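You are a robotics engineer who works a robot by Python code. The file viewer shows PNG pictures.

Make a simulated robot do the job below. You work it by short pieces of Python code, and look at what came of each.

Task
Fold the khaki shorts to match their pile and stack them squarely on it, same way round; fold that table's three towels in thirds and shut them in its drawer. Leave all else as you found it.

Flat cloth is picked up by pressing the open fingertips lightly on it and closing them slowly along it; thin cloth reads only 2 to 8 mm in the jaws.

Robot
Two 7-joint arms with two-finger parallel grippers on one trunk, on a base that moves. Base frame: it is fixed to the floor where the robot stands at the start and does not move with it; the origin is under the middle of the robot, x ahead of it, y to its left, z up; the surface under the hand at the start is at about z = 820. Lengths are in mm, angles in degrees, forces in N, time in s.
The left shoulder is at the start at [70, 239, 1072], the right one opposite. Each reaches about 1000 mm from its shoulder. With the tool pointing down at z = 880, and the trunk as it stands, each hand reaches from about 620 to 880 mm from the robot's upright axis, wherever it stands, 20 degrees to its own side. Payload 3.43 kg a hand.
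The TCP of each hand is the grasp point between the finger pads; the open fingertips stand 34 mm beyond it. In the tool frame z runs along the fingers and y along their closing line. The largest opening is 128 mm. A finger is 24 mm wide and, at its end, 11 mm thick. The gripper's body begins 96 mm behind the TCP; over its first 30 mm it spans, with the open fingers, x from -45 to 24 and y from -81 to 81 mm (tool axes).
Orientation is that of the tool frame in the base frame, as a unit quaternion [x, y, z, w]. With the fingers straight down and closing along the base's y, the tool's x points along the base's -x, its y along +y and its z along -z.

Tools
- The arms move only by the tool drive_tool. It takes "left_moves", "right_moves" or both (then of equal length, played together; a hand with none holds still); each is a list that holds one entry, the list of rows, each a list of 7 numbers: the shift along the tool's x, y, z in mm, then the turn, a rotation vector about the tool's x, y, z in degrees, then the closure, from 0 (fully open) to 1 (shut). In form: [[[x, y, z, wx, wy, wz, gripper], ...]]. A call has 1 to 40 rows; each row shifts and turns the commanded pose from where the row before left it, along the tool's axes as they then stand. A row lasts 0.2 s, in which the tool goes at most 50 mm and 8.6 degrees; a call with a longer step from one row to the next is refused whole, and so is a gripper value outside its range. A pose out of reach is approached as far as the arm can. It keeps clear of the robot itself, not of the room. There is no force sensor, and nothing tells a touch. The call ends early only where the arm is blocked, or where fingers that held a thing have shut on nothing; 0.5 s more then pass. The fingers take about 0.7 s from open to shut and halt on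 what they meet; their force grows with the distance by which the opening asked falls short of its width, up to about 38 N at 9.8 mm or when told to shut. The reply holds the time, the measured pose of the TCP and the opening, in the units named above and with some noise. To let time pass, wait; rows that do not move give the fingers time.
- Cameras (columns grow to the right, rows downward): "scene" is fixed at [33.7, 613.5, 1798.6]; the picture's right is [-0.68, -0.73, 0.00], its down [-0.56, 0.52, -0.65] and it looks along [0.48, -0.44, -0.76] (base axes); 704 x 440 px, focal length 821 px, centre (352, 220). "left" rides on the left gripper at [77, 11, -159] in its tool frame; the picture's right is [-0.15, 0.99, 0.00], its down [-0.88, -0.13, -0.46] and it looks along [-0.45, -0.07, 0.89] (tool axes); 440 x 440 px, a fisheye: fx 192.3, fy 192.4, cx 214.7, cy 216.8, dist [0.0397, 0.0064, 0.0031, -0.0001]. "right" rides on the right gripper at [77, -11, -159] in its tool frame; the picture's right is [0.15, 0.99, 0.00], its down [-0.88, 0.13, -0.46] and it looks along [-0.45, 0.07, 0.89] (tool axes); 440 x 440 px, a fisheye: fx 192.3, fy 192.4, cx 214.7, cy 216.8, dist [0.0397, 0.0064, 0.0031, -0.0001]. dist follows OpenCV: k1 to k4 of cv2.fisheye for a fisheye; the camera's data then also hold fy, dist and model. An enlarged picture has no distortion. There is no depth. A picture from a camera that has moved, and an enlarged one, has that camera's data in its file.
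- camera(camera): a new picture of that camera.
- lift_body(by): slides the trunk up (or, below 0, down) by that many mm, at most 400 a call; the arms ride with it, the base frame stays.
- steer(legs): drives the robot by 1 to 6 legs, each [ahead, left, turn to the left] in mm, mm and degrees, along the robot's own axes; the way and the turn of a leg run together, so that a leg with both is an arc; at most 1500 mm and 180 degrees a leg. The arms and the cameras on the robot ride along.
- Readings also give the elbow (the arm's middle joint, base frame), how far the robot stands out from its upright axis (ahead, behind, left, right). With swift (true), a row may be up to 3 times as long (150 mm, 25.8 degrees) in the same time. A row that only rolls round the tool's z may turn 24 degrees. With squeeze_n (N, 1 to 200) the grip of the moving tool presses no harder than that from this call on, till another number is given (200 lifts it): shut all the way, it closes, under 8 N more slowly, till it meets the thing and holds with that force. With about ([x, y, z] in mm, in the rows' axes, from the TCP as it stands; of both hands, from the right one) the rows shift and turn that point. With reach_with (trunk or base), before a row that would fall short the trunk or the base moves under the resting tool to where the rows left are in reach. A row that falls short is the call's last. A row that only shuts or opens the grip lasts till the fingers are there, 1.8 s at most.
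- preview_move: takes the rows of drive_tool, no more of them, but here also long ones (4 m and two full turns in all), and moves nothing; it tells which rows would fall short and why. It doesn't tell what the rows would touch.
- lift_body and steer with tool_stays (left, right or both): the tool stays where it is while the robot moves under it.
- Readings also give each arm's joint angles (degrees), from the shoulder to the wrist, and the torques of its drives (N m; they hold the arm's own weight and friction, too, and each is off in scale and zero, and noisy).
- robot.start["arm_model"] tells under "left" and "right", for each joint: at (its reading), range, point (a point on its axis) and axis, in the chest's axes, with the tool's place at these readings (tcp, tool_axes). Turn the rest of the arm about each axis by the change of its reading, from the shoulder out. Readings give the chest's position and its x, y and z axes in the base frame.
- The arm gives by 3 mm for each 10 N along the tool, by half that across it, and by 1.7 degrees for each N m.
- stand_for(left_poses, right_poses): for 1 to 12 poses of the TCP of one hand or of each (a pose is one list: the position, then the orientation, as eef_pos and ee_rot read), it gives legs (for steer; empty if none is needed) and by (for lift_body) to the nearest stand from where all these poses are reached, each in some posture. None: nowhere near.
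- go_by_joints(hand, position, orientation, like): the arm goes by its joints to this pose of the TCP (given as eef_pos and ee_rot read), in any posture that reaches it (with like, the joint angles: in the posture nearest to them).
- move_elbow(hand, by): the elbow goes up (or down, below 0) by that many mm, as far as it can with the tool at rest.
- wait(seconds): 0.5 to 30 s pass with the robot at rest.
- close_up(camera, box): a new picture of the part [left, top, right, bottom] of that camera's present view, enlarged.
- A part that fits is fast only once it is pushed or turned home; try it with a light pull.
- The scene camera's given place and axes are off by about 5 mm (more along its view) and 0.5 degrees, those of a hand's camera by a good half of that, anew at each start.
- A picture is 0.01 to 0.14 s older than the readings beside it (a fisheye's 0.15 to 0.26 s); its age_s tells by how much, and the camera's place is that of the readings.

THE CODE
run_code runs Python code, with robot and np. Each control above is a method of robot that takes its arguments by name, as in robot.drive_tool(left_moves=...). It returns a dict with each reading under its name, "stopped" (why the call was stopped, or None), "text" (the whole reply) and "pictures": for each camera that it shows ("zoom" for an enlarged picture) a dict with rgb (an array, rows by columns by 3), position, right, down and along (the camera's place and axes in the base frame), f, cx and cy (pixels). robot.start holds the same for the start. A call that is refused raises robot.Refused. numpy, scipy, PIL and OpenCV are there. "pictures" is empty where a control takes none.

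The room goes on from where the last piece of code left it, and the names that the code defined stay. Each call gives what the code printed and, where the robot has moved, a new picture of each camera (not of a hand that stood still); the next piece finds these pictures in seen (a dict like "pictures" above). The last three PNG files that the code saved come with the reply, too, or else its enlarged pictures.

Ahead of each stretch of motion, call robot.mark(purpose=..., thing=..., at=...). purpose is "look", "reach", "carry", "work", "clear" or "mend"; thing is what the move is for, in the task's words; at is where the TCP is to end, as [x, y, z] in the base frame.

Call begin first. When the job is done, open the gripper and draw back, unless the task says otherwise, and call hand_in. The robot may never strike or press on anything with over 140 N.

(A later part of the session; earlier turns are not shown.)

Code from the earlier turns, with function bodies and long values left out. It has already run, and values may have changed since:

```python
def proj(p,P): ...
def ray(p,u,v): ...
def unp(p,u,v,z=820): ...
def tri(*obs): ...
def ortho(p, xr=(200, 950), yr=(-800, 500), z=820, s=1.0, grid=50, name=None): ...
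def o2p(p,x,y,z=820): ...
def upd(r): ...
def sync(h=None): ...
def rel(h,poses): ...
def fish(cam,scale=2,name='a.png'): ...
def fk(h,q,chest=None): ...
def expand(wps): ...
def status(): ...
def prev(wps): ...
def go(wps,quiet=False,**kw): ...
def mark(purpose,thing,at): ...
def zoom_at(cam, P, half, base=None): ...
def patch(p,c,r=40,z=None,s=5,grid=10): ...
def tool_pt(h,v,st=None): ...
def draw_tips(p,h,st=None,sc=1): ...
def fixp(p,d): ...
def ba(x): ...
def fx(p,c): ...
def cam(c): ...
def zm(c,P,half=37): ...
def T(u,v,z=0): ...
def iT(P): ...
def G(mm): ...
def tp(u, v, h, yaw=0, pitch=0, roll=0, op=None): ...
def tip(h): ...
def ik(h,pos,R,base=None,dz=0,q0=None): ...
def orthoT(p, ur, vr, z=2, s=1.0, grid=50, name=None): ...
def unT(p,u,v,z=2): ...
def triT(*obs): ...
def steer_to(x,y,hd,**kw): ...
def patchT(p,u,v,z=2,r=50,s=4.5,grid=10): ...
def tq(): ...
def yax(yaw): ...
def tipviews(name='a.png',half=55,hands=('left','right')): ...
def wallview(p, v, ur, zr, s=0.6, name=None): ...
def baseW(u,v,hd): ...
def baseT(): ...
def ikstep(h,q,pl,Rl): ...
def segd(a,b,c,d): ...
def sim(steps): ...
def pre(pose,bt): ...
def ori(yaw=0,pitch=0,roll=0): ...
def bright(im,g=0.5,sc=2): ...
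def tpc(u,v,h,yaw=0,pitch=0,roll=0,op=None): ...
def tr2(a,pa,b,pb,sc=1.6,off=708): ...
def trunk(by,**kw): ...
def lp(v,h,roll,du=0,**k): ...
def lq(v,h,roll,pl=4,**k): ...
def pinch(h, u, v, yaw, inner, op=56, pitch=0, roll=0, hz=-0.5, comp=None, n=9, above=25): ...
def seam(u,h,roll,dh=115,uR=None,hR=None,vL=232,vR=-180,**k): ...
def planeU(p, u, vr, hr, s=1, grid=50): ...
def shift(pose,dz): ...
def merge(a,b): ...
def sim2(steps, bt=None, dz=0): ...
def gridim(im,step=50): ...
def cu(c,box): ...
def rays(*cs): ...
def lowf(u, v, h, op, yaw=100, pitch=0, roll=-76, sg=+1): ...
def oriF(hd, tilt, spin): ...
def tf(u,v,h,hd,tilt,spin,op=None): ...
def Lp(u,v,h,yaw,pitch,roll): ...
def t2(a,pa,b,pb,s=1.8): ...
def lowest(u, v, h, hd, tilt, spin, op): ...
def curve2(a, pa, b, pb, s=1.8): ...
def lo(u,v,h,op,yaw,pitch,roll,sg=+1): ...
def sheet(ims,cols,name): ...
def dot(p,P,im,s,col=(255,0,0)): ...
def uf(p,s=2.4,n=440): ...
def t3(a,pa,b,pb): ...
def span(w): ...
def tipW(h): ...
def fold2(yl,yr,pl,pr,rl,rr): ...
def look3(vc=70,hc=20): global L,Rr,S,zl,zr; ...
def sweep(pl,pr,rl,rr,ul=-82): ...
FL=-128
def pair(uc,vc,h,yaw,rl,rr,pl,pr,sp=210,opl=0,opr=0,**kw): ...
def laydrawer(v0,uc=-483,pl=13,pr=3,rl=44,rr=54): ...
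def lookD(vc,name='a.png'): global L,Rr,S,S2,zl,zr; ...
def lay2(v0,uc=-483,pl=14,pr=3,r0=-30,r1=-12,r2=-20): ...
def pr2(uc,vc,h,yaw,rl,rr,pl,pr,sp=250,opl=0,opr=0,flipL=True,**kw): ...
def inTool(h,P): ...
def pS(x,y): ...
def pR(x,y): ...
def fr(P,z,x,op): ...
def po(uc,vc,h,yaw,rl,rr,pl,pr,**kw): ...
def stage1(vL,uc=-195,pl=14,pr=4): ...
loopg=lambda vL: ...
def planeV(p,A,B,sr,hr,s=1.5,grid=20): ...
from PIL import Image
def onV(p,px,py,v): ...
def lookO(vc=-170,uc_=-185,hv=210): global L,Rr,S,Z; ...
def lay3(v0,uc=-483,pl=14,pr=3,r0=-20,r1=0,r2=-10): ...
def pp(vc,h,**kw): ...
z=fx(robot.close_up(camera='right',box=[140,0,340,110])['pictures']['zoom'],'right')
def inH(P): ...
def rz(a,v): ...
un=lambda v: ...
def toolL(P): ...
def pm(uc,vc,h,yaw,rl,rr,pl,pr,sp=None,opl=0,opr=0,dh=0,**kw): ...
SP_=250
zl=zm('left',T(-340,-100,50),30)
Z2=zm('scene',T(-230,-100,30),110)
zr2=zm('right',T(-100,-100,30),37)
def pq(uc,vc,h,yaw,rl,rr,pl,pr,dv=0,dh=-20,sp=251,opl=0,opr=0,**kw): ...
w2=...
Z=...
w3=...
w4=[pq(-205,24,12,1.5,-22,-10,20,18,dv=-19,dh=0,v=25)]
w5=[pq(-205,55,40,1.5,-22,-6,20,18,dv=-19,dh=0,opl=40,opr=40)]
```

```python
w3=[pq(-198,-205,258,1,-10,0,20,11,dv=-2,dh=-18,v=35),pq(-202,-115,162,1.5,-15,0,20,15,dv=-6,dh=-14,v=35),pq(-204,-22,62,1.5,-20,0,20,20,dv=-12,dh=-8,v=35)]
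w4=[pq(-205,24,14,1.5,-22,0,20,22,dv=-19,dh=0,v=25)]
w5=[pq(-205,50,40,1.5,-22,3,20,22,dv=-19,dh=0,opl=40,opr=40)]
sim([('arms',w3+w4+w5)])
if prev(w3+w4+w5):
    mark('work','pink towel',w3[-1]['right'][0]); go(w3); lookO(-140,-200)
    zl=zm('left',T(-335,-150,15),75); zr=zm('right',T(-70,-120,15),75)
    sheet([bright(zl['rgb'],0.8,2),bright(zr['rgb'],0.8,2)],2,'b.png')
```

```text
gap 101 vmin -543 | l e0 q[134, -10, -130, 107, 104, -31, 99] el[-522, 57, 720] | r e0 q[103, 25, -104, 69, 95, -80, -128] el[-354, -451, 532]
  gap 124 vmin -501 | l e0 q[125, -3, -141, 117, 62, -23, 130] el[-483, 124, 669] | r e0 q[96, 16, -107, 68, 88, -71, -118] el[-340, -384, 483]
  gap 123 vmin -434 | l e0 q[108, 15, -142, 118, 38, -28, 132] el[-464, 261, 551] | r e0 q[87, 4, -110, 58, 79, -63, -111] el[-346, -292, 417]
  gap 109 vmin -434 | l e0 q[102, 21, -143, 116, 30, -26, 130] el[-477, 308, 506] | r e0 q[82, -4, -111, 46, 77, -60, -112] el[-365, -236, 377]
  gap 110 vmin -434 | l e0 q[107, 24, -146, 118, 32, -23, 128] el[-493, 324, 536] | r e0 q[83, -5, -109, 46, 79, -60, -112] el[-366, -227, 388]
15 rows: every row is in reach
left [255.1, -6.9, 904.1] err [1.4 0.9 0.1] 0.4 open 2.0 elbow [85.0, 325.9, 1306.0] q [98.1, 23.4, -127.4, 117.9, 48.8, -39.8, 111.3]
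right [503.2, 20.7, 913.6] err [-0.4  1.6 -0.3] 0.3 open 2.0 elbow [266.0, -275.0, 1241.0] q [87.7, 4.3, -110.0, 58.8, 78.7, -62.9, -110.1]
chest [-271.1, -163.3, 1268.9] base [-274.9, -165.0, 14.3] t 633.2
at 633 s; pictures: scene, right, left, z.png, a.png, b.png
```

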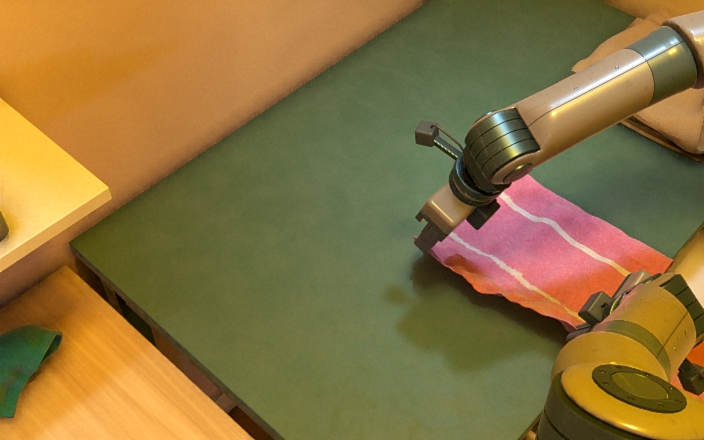

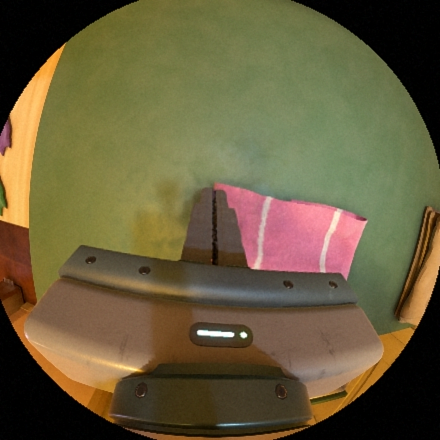

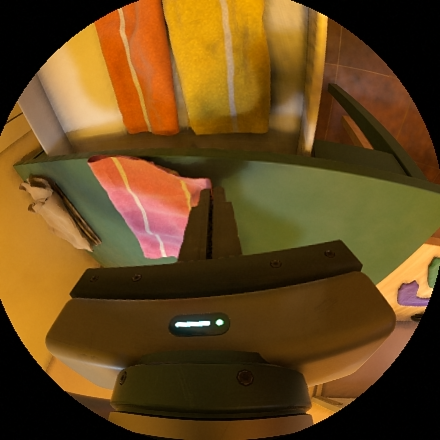

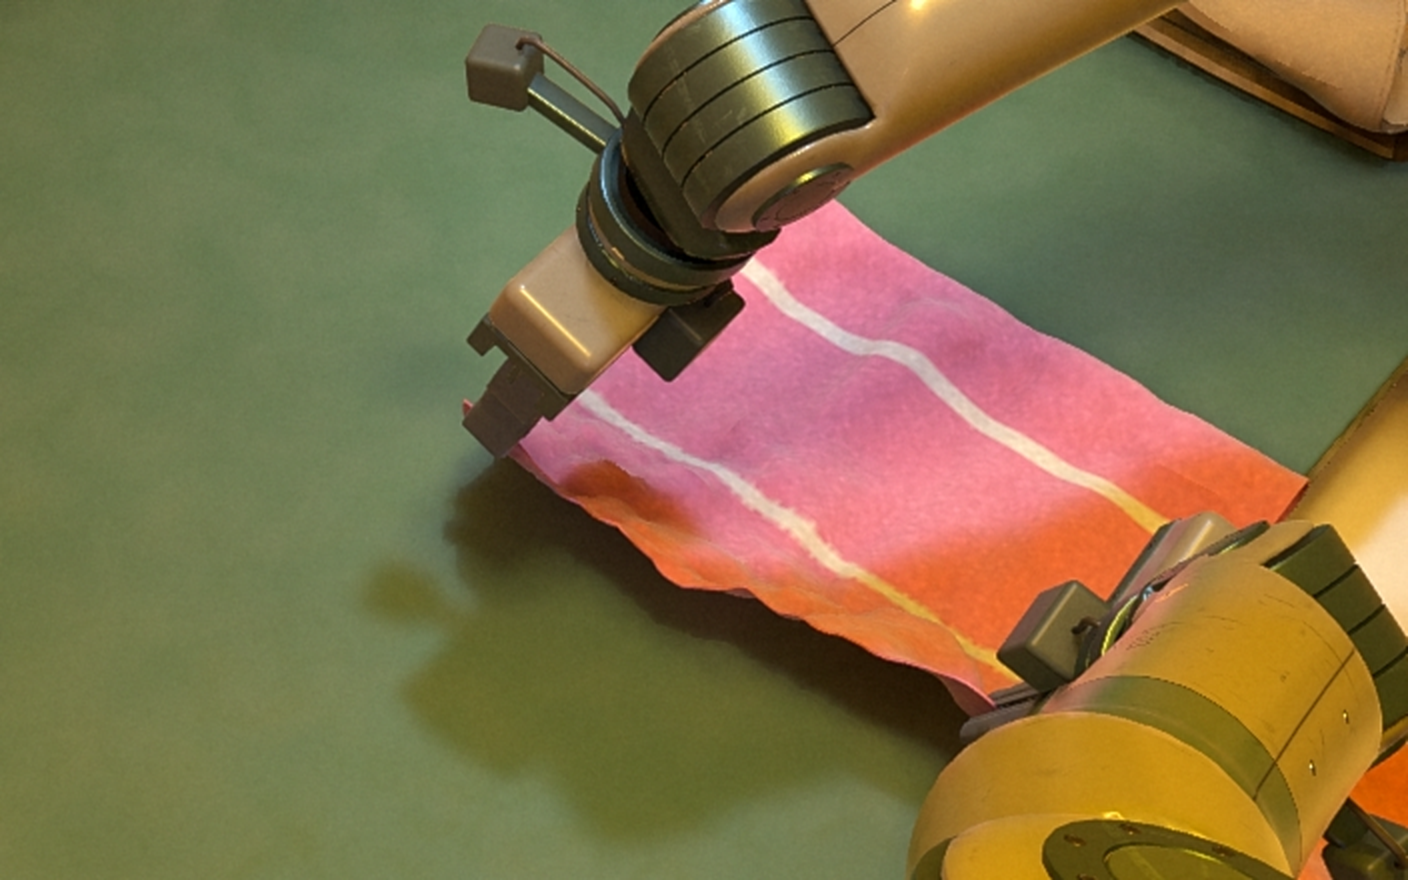

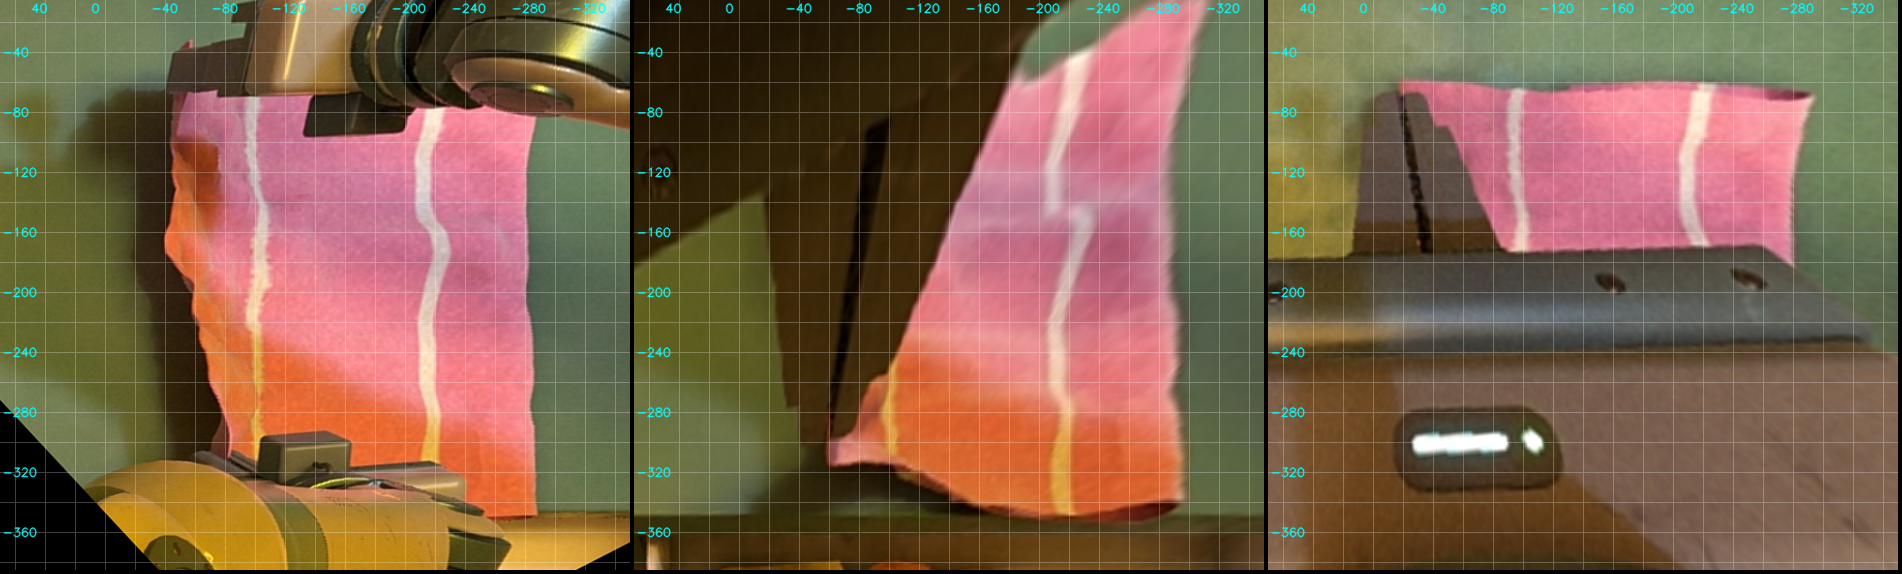

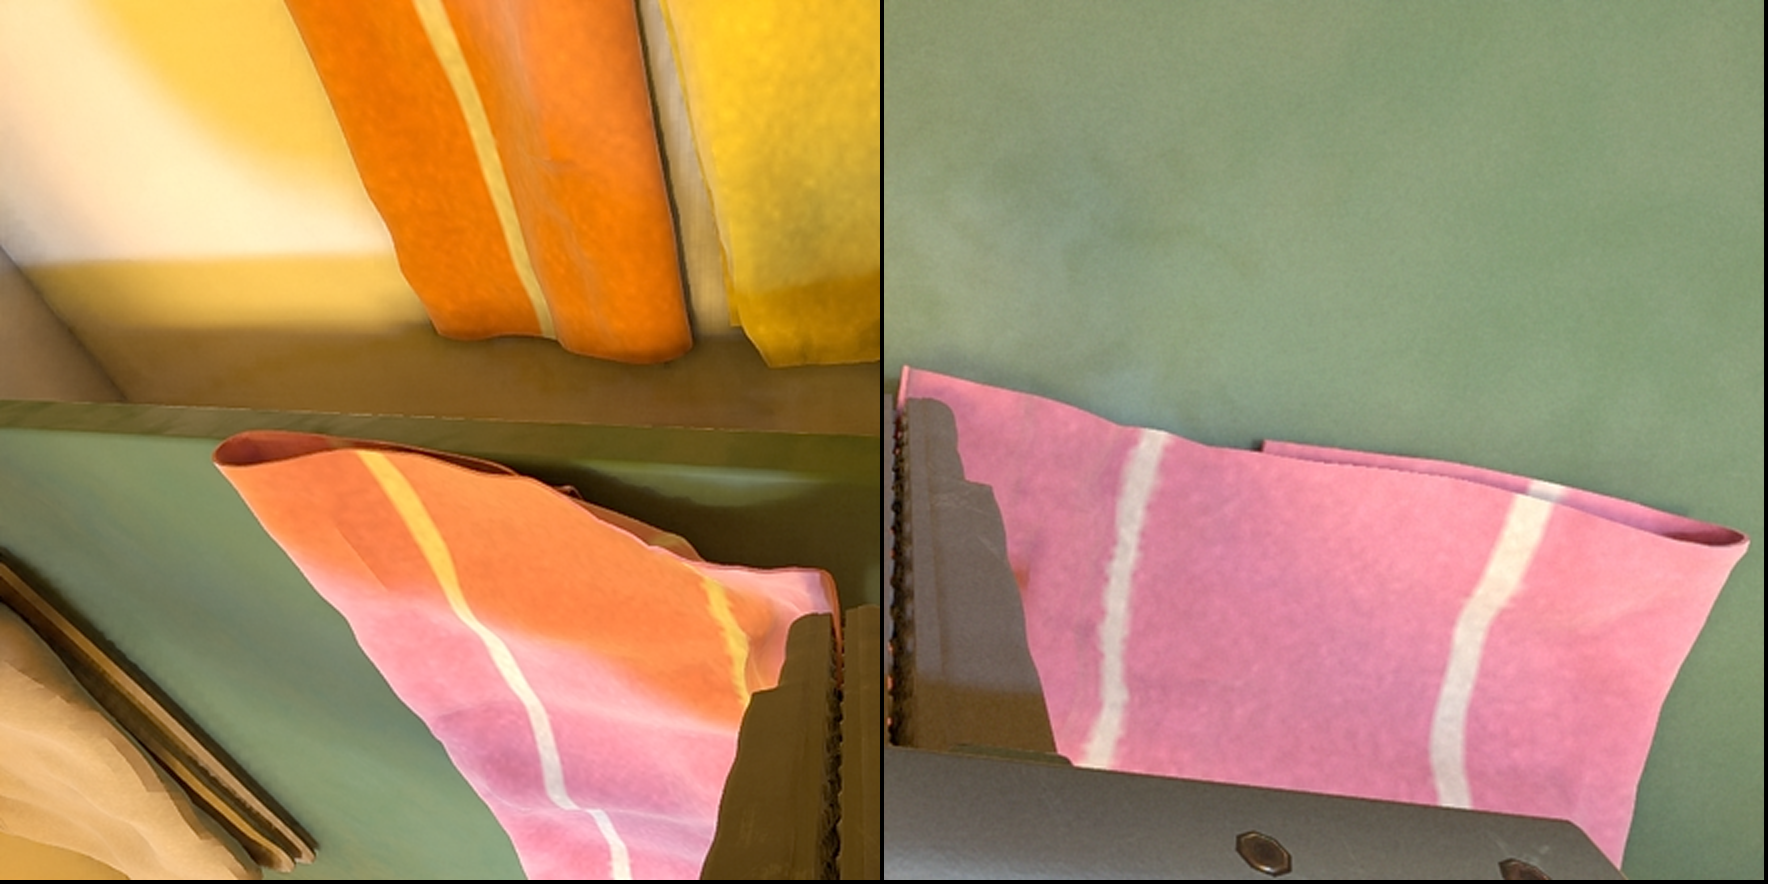

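```python
w4=[pq(-205,4,32,1,-22,0,20,21,dv=-17,dh=-3,v=25),pq(-205,20,13,1,-22,0,20,22,dv=-19,dh=1,v=15)]
if prev(w4):
    mark('work','pink towel',w4[-1]['right'][0]); go(w4); lookO(-140,-200)
    zl=zm('left',T(-335,-130,15),75); zr=zm('right',T(-70,-110,15),80)
    sheet([bright(zl['rgb'],0.8,2),bright(zr['rgb'],0.8,2)],2,'b.png')
```

```text
4 rows: every row is in reach
left [250.8, 29.6, 863.8] err [0.9 0.3 0.2] 0.1 open 2.0 elbow [57.0, 364.0, 1261.0] q [91.4, 29.9, -126.5, 115.3, 45.0, -36.3, 104.9]
right [497.9, 61.8, 865.6] err [-0.4  2.   1.1] 0.3 open 2.0 elbow [244.0, -223.0, 1200.9] q [82.1, -3.2, -111.0, 48.0, 75.6, -60.1, -110.0]
chest [-271.6, -162.8, 1270.7] base [-274.9, -165.0, 14.3] t 635.3
at 635 s; pictures: scene, right, left, z.png, a.png, b.png
```

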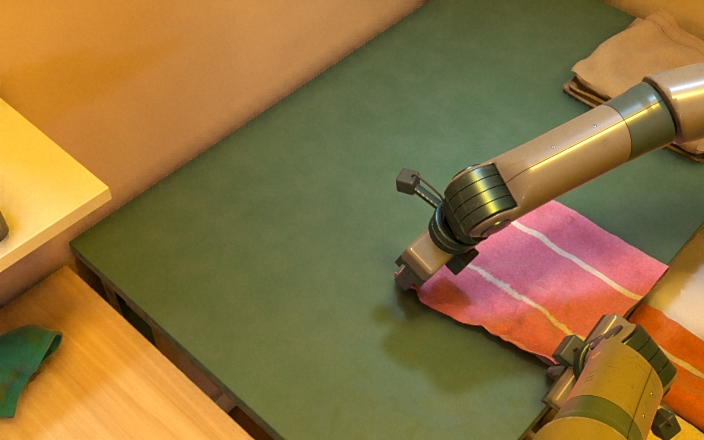

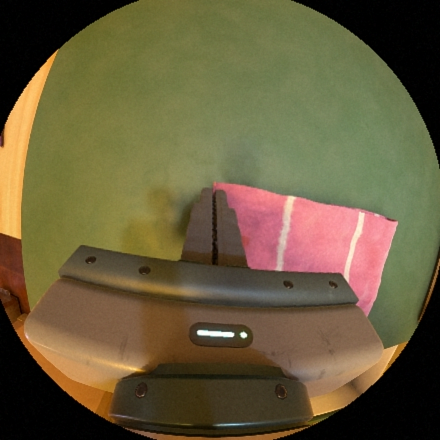

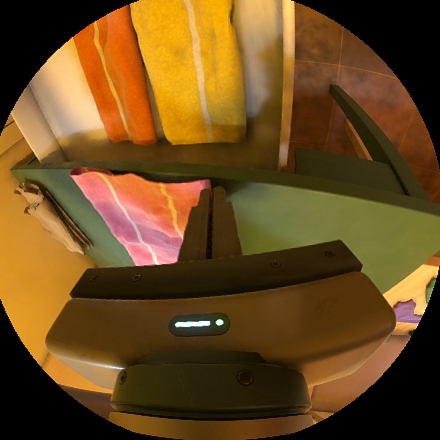

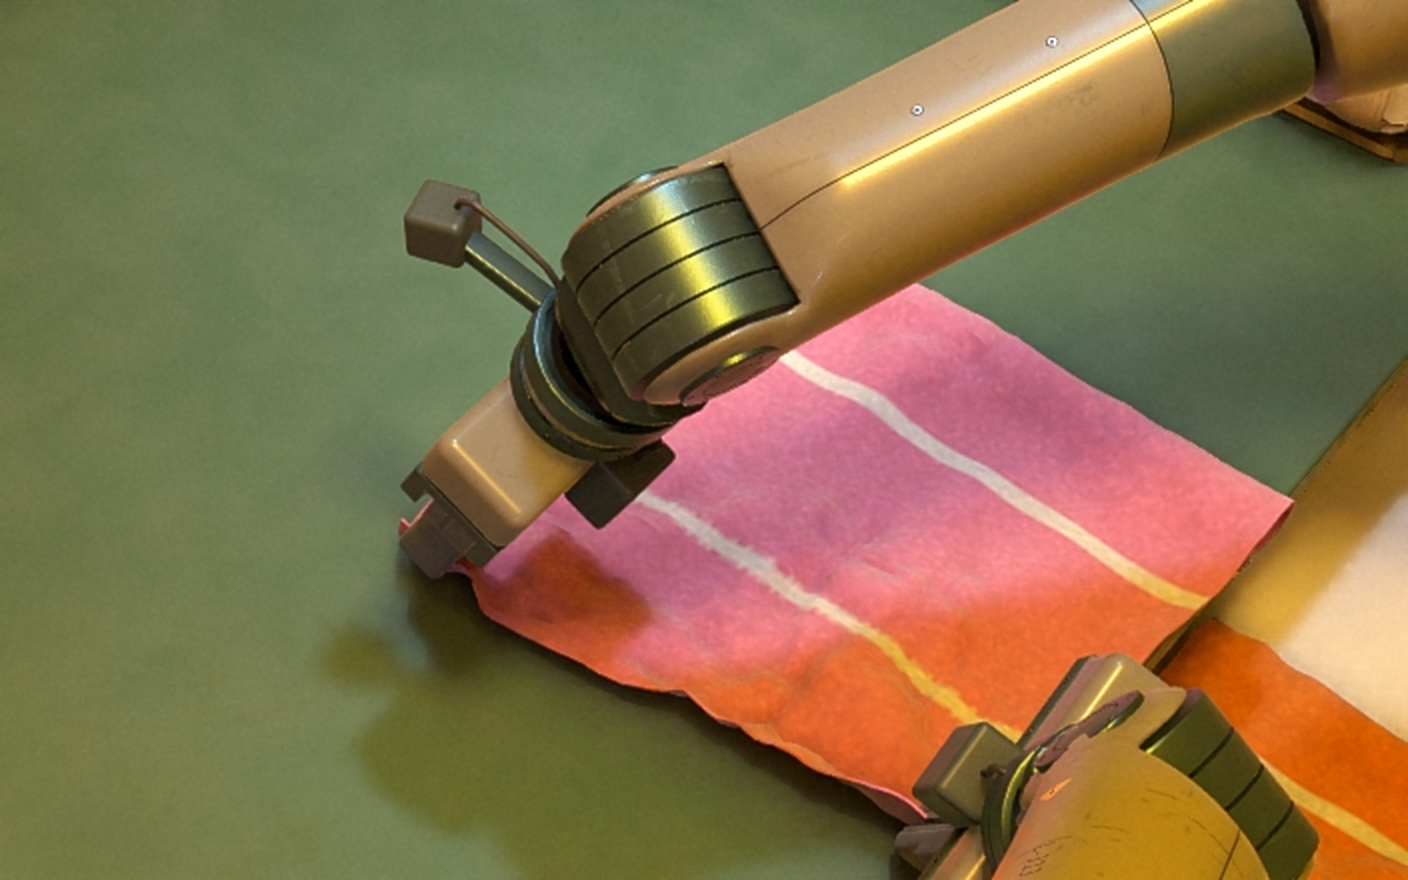

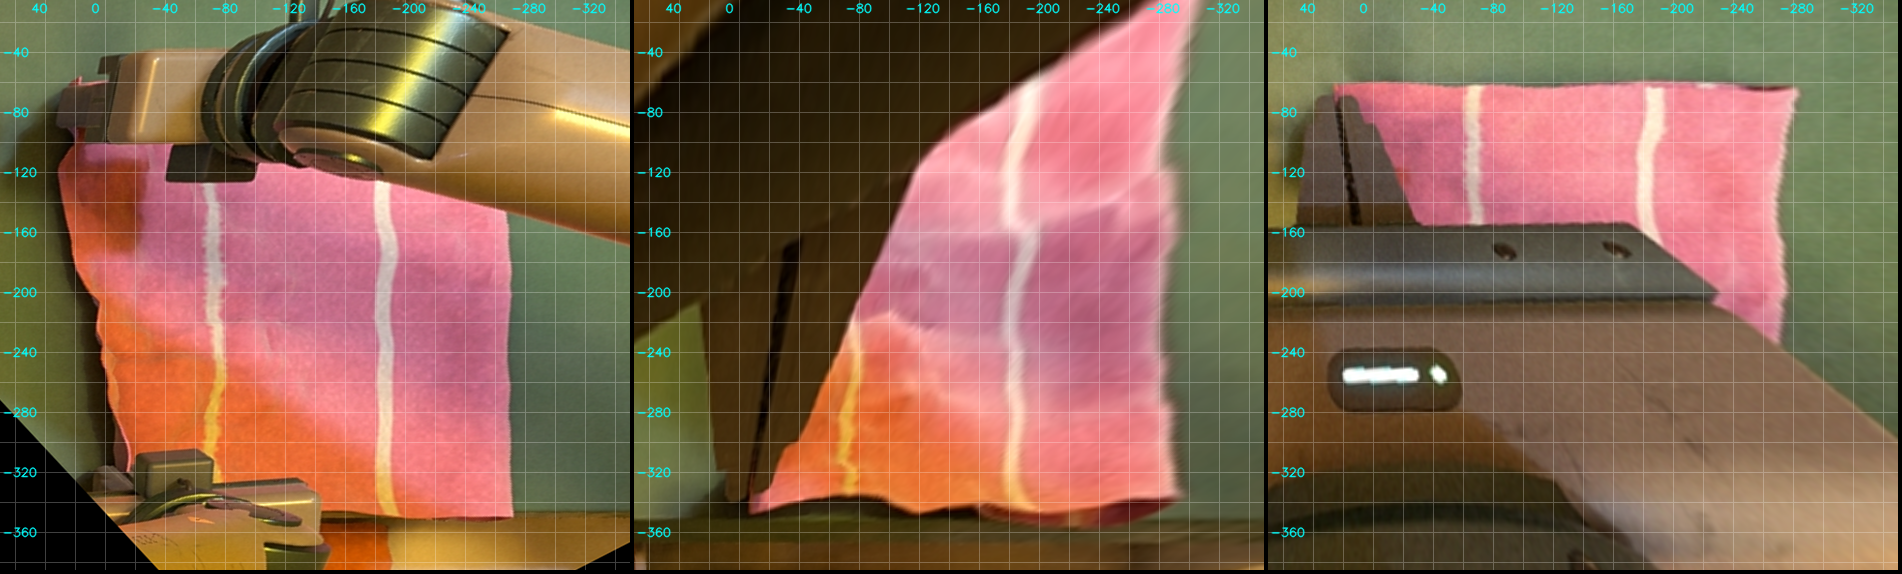

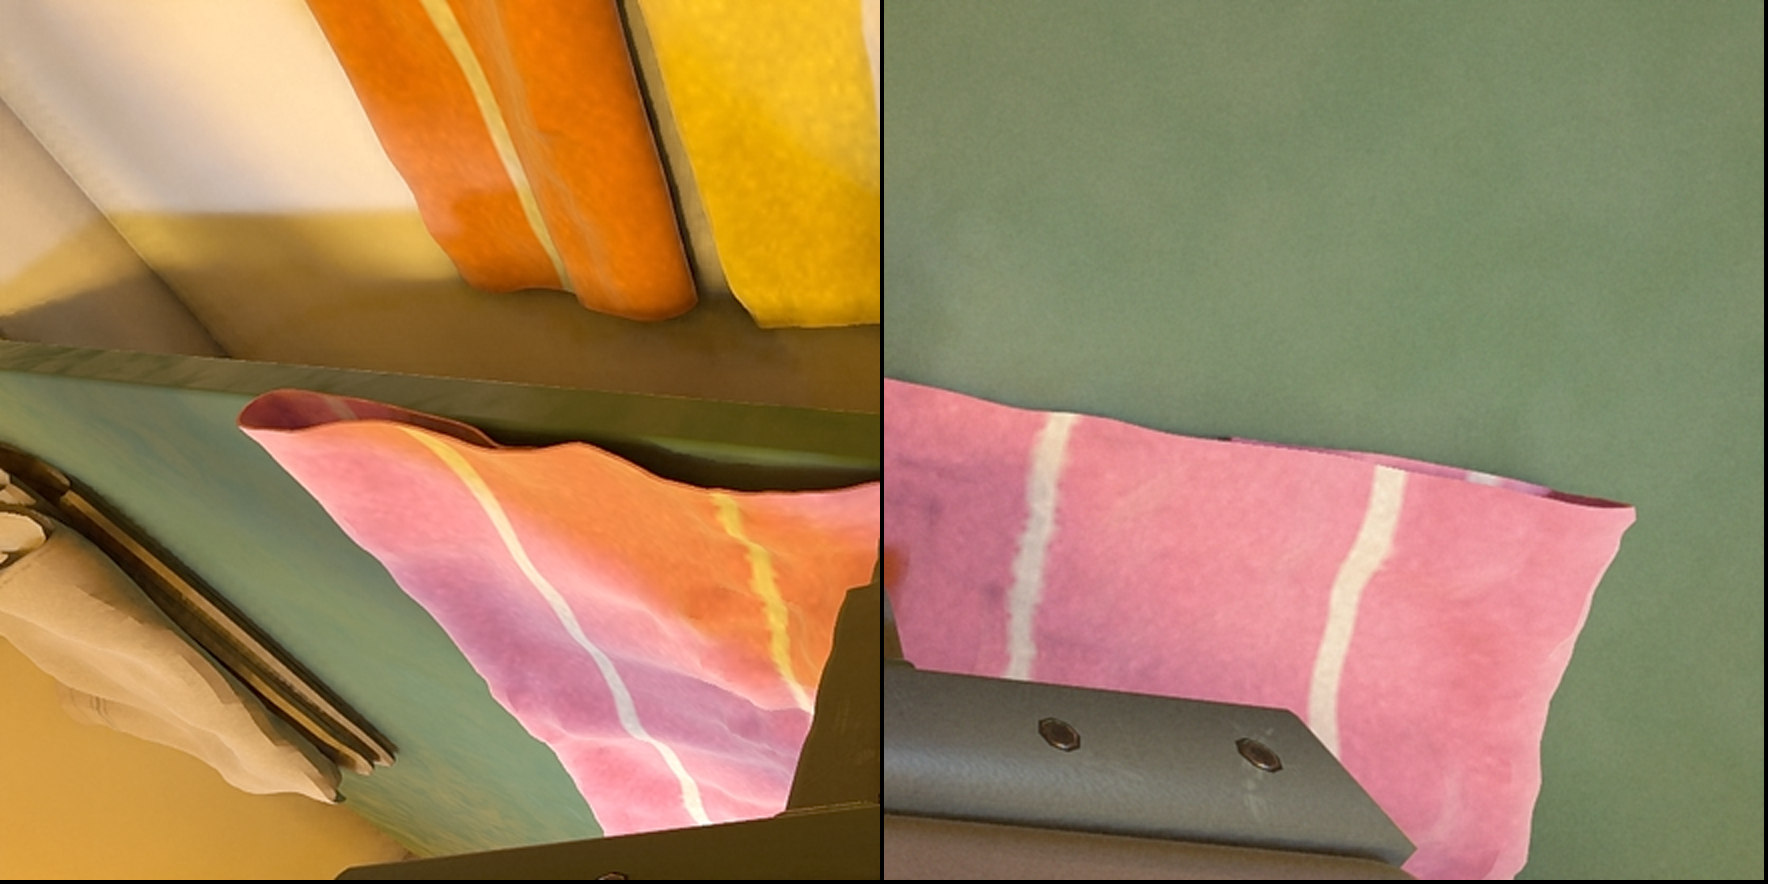

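```python
def pn(uc,vc,h,yaw,rl,rr,pl,pr,sp=None,opl=0,opr=0,**kw):
    sp=SP_ if sp is None else sp
    d=np.array([np.cos(np.radians(yaw)),np.sin(np.radians(yaw))])*sp/2
    w={'right':tp(uc+d[0],vc+d[1],h,yaw+180,-pr,-rr,opr),'left':tp(uc-d[0],vc-d[1],h,yaw,pl,rl,opl)}; w.update(kw); return w
SP_=208
w6=[pq(-205,24,13,1,-12,0,18,22,dv=-15,dh=2,opl=30,opr=30,n=3),pq(-205,46,15,1,-8,3,16,22,dv=-6,dh=0,opl=44,opr=44,n=2),pq(-205,48,52,1,-4,4,14,22,dv=-4,dh=0,opl=44,opr=44,n=1)]
w7=[pn(-204,-60,110,0,0,0,8,16,sp=225,opl=44,opr=44),pn(-204,-195,110,0,0,0,4,10,opl=44,opr=44)]
dl,cl=pinch('left',-308,-253,0,1,op=44,pitch=4,hz=1,n=7,above=30)
dr,cr=pinch('right',-100,-253,180,-1,op=44,pitch=-10,hz=1,n=7,above=30)
wl=[pn(-204,-222,70,0,0,0,4,10,v=25),pn(-215,-190,200,0,-8,-8,4,11),pn(-260,-200,335,0,-15,-15,5,11)]
def wyP(e=-445):
    return [pn(-492,e-55,335,1,-20,-20,8,9),pn(-492,e-60,FL+300,1,-20,-20,8,9),pn(-492,e-43,FL+262,0,-20,-20,8,9,v=25),pn(-488,e+77,FL+241,0,-18,-18,8,9,v=33),pn(-480,e+95,FL+219,0,-16,-16,8,9,v=30),pn(-481,e+152,FL+140,0,-10,-10,6,10,v=32),pn(-481,e+21,FL+22,0,-6,-6,4,10,v=28),pn(-481,e-10,FL+20,0,-6,-6,4,10,v=28)]
sim([('arms',w6+w7+merge(dl,dr)+merge(cl,cr)+wl),('base',(-1000,-350,8)),('arms',wyP())])
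```

```text
gap 99 vmin -431 | l e0 q[96, 23, -130, 115, 53, -43, 103] el[-479, 320, 471] | r e0 q[82, -4, -111, 47, 76, -60, -111] el[-364, -236, 375]
  gap 95 vmin -431 | l e0 q[99, 23, -133, 114, 59, -42, 98] el[-480, 320, 490] | r e0 q[81, -5, -109, 45, 77, -58, -112] el[-368, -227, 372]
  gap 86 vmin -431 | l e0 q[105, 21, -134, 114, 69, -44, 93] el[-478, 302, 533] | r e0 q[84, -3, -108, 49, 78, -60, -110] el[-360, -239, 396]
  gap 54 vmin -431 | l e0 q[110, 7, -127, 104, 94, -52, 82] el[-450, 200, 573] | r e0 q[92, 11, -107, 66, 83, -69, -111] el[-339, -340, 452]
  gap 37 vmin -520 | l e0 q[105, -9, -120, 86, 105, -59, 78] el[-431, 85, 539] | r e0 q[93, 26, -107, 75, 88, -71, -119] el[-348, -455, 458]
  gap 33 vmin -554 | l e0 q[96, -18, -124, 74, 103, -57, 78] el[-430, 21, 470] | r e0 q[87, 31, -109, 75, 84, -64, -122] el[-358, -490, 416]
  gap 33 vmin -553 | l e0 q[93, -18, -125, 72, 101, -56, 78] el[-430, 16, 449] | r e0 q[84, 30, -110, 73, 83, -61, -122] el[-357, -484, 399]
  gap 33 vmin -546 | l e0 q[94, -16, -126, 75, 100, -55, 78] el[-427, 31, 455] | r e0 q[84, 28, -110, 72, 83, -62, -121] el[-354, -470, 398]
  gap 35 vmin -534 | l e0 q[94, -16, -126, 75, 100, -55, 78] el[-427, 31, 455] | r e0 q[84, 28, -110, 72, 83, -62, -121] el[-354, -470, 398]
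  gap 35 vmin -537 | l e0 q[101, -13, -122, 81, 104, -58, 78] el[-428, 54, 507] | r e0 q[90, 28, -108, 76, 86, -67, -120] el[-352, -472, 437]
  gap 37 vmin -529 | l e0 q[111, 0, -113, 94, 109, -58, 77] el[-447, 144, 589] | r e0 q[101, 23, -108, 77, 90, -82, -117] el[-349, -430, 517]
  gap 42 vmin -496 | l e0 q[121, 7, -103, 101, 117, -61, 79] el[-486, 186, 660] | r e0 q[113, 22, -106, 81, 96, -96, -116] el[-371, -427, 600]
base (-1000, -350, 8) {'left': array([-487.4, -428.2,  336. ]), 'right': array([-279.5, -435.1,  337.3])}
  gap 60 vmin -794 | l e0 q[130, -1, -102, 116, 110, -47, 107] el[-629, -98, 716] | r e0 q[118, 32, -107, 106, 99, -100, -105] el[-532, -729, 618]
  gap 84 vmin -795 | l e0 q[121, -11, -119, 119, 80, -33, 130] el[-590, -168, 650] | r e0 q[105, 32, -114, 111, 85, -89, -97] el[-501, -726, 532]
  gap 90 vmin -781 | l e0 q[117, -11, -123, 121, 70, -33, 135] el[-573, -159, 620] | r e0 q[101, 29, -115, 109, 83, -88, -94] el[-490, -706, 508]
  gap 91 vmin -745 | l e0 q[115, 2, -131, 131, 59, -33, 135] el[-570, -58, 612] | r e0 q[97, 15, -112, 97, 85, -87, -91] el[-469, -600, 486]
  gap 91 vmin -654 | l e0 q[114, 3, -134, 130, 58, -34, 133] el[-565, -55, 599] | r e0 q[94, 13, -112, 94, 84, -84, -92] el[-468, -589, 469]
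  gap 78 vmin -645 | l e0 q[106, 3, -142, 126, 53, -35, 131] el[-549, -47, 543] | r e0 q[87, 8, -113, 87, 77, -76, -90] el[-469, -554, 410]
  gap 69 vmin -734 | l e0 q[92, -19, -143, 101, 67, -34, 126] el[-545, -204, 435] | r e0 q[78, 23, -119, 92, 64, -62, -91] el[-487, -669, 350]
  gap 69 vmin -759 | l e0 q[90, -20, -140, 97, 71, -37, 122] el[-549, -219, 422] | r e0 q[79, 27, -120, 94, 63, -61, -92] el[-493, -695, 353]
at 635 s; pictures: none, as the robot has not moved
```

```python
def wyP(e=-445,r0=-28,r1=-12,r2=-14):
    return [pn(-492,e-50,335,1,r0,r0,8,9),pn(-492,e-55,FL+300,1,r0,r0,8,9),pn(-492,e-43,FL+262,0,r0,r0,8,9,v=25),pn(-488,e+77,FL+241,0,-20,-20,8,9,v=33),pn(-480,e+95,FL+219,0,-18,-18,8,9,v=30),pn(-481,e+152,FL+140,0,r1,r1,6,10,v=32),pn(-481,e+21,FL+22,0,r2,r2,4,10,v=28),pn(-481,e-10,FL+20,0,r2,r2,4,10,v=28)]
import io,contextlib
for bt2 in ((-1050,-330,8),(-1070,-310,6),(-1060,-330,3)):
    buf=io.StringIO()
    with contextlib.redirect_stdout(buf): sim([('arms',w6+w7+merge(dl,dr)+merge(cl,cr)+wl),('base',bt2),('arms',wyP())])
    print('\n'.join(buf.getvalue().splitlines()[-9:]))
```

```text
base (-1050, -330, 8) {'left': array([-537.4, -408.2,  336. ]), 'right': array([-329.5, -415.1,  337.3])}
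  gap 55 vmin -740 | l e0 q[124, 2, -104, 112, 106, -41, 103] el[-656, -53, 683] | r e0 q[117, 27, -111, 96, 95, -103, -113] el[-569, -675, 616]
  gap 74 vmin -741 | l e0 q[114, -6, -119, 114, 75, -29, 126] el[-616, -104, 609] | r e0 q[104, 27, -117, 100, 84, -93, -105] el[-540, -671, 529]
  gap 83 vmin -728 | l e0 q[110, -5, -122, 114, 67, -30, 128] el[-604, -95, 576] | r e0 q[100, 25, -118, 97, 82, -91, -102] el[-532, -656, 506]
  gap 86 vmin -702 | l e0 q[114, 3, -130, 122, 69, -29, 122] el[-616, -34, 602] | r e0 q[96, 15, -113, 88, 85, -87, -100] el[-519, -581, 481]
  gap 86 vmin -633 | l e0 q[112, 3, -133, 121, 68, -29, 120] el[-612, -33, 590] | r e0 q[94, 13, -113, 85, 84, -85, -101] el[-517, -569, 464]
  gap 74 vmin -625 | l e0 q[106, 3, -140, 117, 64, -30, 118] el[-598, -26, 540] | r e0 q[86, 8, -113, 78, 79, -76, -99] el[-520, -533, 408]
  gap 63 vmin -679 | l e0 q[89, -13, -140, 95, 68, -28, 116] el[-588, -142, 415] | r e0 q[78, 19, -120, 80, 69, -67, -100] el[-532, -615, 348]
  gap 63 vmin -705 | l e0 q[88, -16, -140, 91, 73, -29, 113] el[-593, -169, 410] | r e0 q[79, 22, -121, 82, 68, -66, -101] el[-535, -640, 352]
base (-1070, -310, 6) {'left': array([-560.4, -406. ,  336. ]), 'right': array([-352.8, -420.1,  337.3])}
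  gap 52 vmin -726 | l e0 q[123, 1, -104, 108, 107, -42, 101] el[-661, -51, 675] | r e0 q[116, 25, -111, 92, 93, -102, -118] el[-596, -662, 612]
  gap 63 vmin -729 | l e0 q[114, -6, -120, 110, 80, -29, 122] el[-627, -101, 605] | r e0 q[103, 25, -117, 95, 83, -92, -110] el[-569, -660, 526]
  gap 77 vmin -718 | l e0 q[110, -5, -123, 111, 72, -28, 125] el[-616, -94, 576] | r e0 q[100, 23, -118, 93, 82, -90, -107] el[-561, -646, 502]
  gap 79 vmin -692 | l e0 q[114, 2, -130, 119, 73, -29, 119] el[-625, -32, 600] | r e0 q[96, 14, -113, 84, 84, -87, -105] el[-547, -572, 478]
  gap 80 vmin -624 | l e0 q[112, 3, -133, 117, 72, -29, 117] el[-621, -31, 588] | r e0 q[93, 12, -112, 80, 83, -84, -106] el[-545, -559, 461]
  gap 69 vmin -613 | l e0 q[106, 3, -140, 114, 69, -29, 115] el[-607, -25, 539] | r e0 q[86, 7, -113, 74, 79, -76, -104] el[-547, -524, 405]
  gap 57 vmin -667 | l e0 q[89, -13, -140, 91, 74, -28, 111] el[-602, -140, 414] | r e0 q[78, 18, -119, 75, 70, -66, -106] el[-561, -603, 345]
  gap 56 vmin -692 | l e0 q[88, -16, -139, 87, 79, -28, 108] el[-608, -165, 407] | r e0 q[78, 21, -120, 77, 70, -65, -107] el[-565, -628, 348]
base (-1060, -330, 3) {'left': array([-556. , -452.4,  336. ]), 'right': array([-349.5, -477.4,  337.3])}
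  gap 54 vmin -735 | l e0 q[125, 7, -106, 114, 104, -41, 105] el[-647, -53, 686] | r e0 q[115, 20, -110, 89, 94, -102, -117] el[-593, -663, 614]
  gap 65 vmin -730 | l e0 q[114, -1, -120, 116, 72, -31, 129] el[-603, -103, 605] | r e0 q[103, 19, -116, 93, 84, -92, -109] el[-565, -662, 526]
  gap 78 vmin -719 | l e0 q[109, 0, -123, 117, 65, -32, 131] el[-591, -93, 572] | r e0 q[99, 17, -117, 90, 83, -90, -107] el[-558, -647, 502]
  gap 80 vmin -694 | l e0 q[113, 9, -131, 124, 66, -31, 124] el[-604, -30, 596] | r e0 q[95, 8, -112, 81, 85, -87, -105] el[-548, -572, 475]
  gap 79 vmin -633 | l e0 q[112, 9, -134, 123, 66, -31, 123] el[-600, -28, 585] | r e0 q[93, 6, -112, 77, 84, -84, -106] el[-547, -560, 458]
  gap 68 vmin -633 | l e0 q[105, 9, -141, 119, 62, -32, 120] el[-587, -21, 535] | r e0 q[85, 1, -112, 70, 80, -76, -105] el[-552, -524, 401]
  gap 57 vmin -670 | l e0 q[88, -7, -139, 97, 65, -30, 119] el[-576, -140, 412] | r e0 q[78, 12, -119, 72, 71, -66, -106] el[-562, -605, 341]
  gap 56 vmin -696 | l e0 q[88, -10, -139, 93, 69, -30, 117] el[-581, -167, 408] | r e0 q[78, 15, -120, 74, 70, -65, -107] el[-564, -631, 344]
at 635 s; pictures: none, as the robot has not moved
```

```python
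print('object behind',unT(z,612/2,155/2,-820).round(),unT(z,878/2,205/2,-820).round(),unT(z,720/2,2/2,-820).round(), 'floor seen behind',unT(z,30/2,2/2,-820).round())
if prev(w6+w7):
    mark('clear','pink towel',w6[-1]['right'][0]); go(w6,quiet=True)
    mark('reach','pink towel',w7[-1]['right'][0]); go(w7)
    lookO(-130,-200)
    zl=zm('left',T(-330,-150,5),85); zr=zm('right',T(-80,-130,5),85)
    sheet([bright(zl['rgb'],0.8,2),bright(zr['rgb'],0.8,2)],2,'b.png')
```

```text
object behind [-1186.   452.  -820.] [-1187.  1020.  -820.] [-1335.   507.  -820.] floor seen behind [-1223.  -627.  -820.]
13 rows: every row is in reach
left [298.0, -174.7, 964.1] err [ 0.5 -1.5 -0.7] 0.1 open 43.8 elbow [156.0, 114.0, 1328.0] q [99.4, -6.2, -113.1, 86.0, 97.3, -66.2, 79.8]
right [501.0, -159.2, 964.8] err [-0.4 -1.6 -0.8] 0.3 open 43.8 elbow [276.0, -439.0, 1282.0] q [92.8, 26.4, -106.9, 75.9, 87.4, -70.0, -119.1]
chest [-270.5, -165.2, 1271.9] base [-274.9, -165.0, 14.3] t 640.2
at 640 s; pictures: scene, right, left, z.png, a.png, b.png
```

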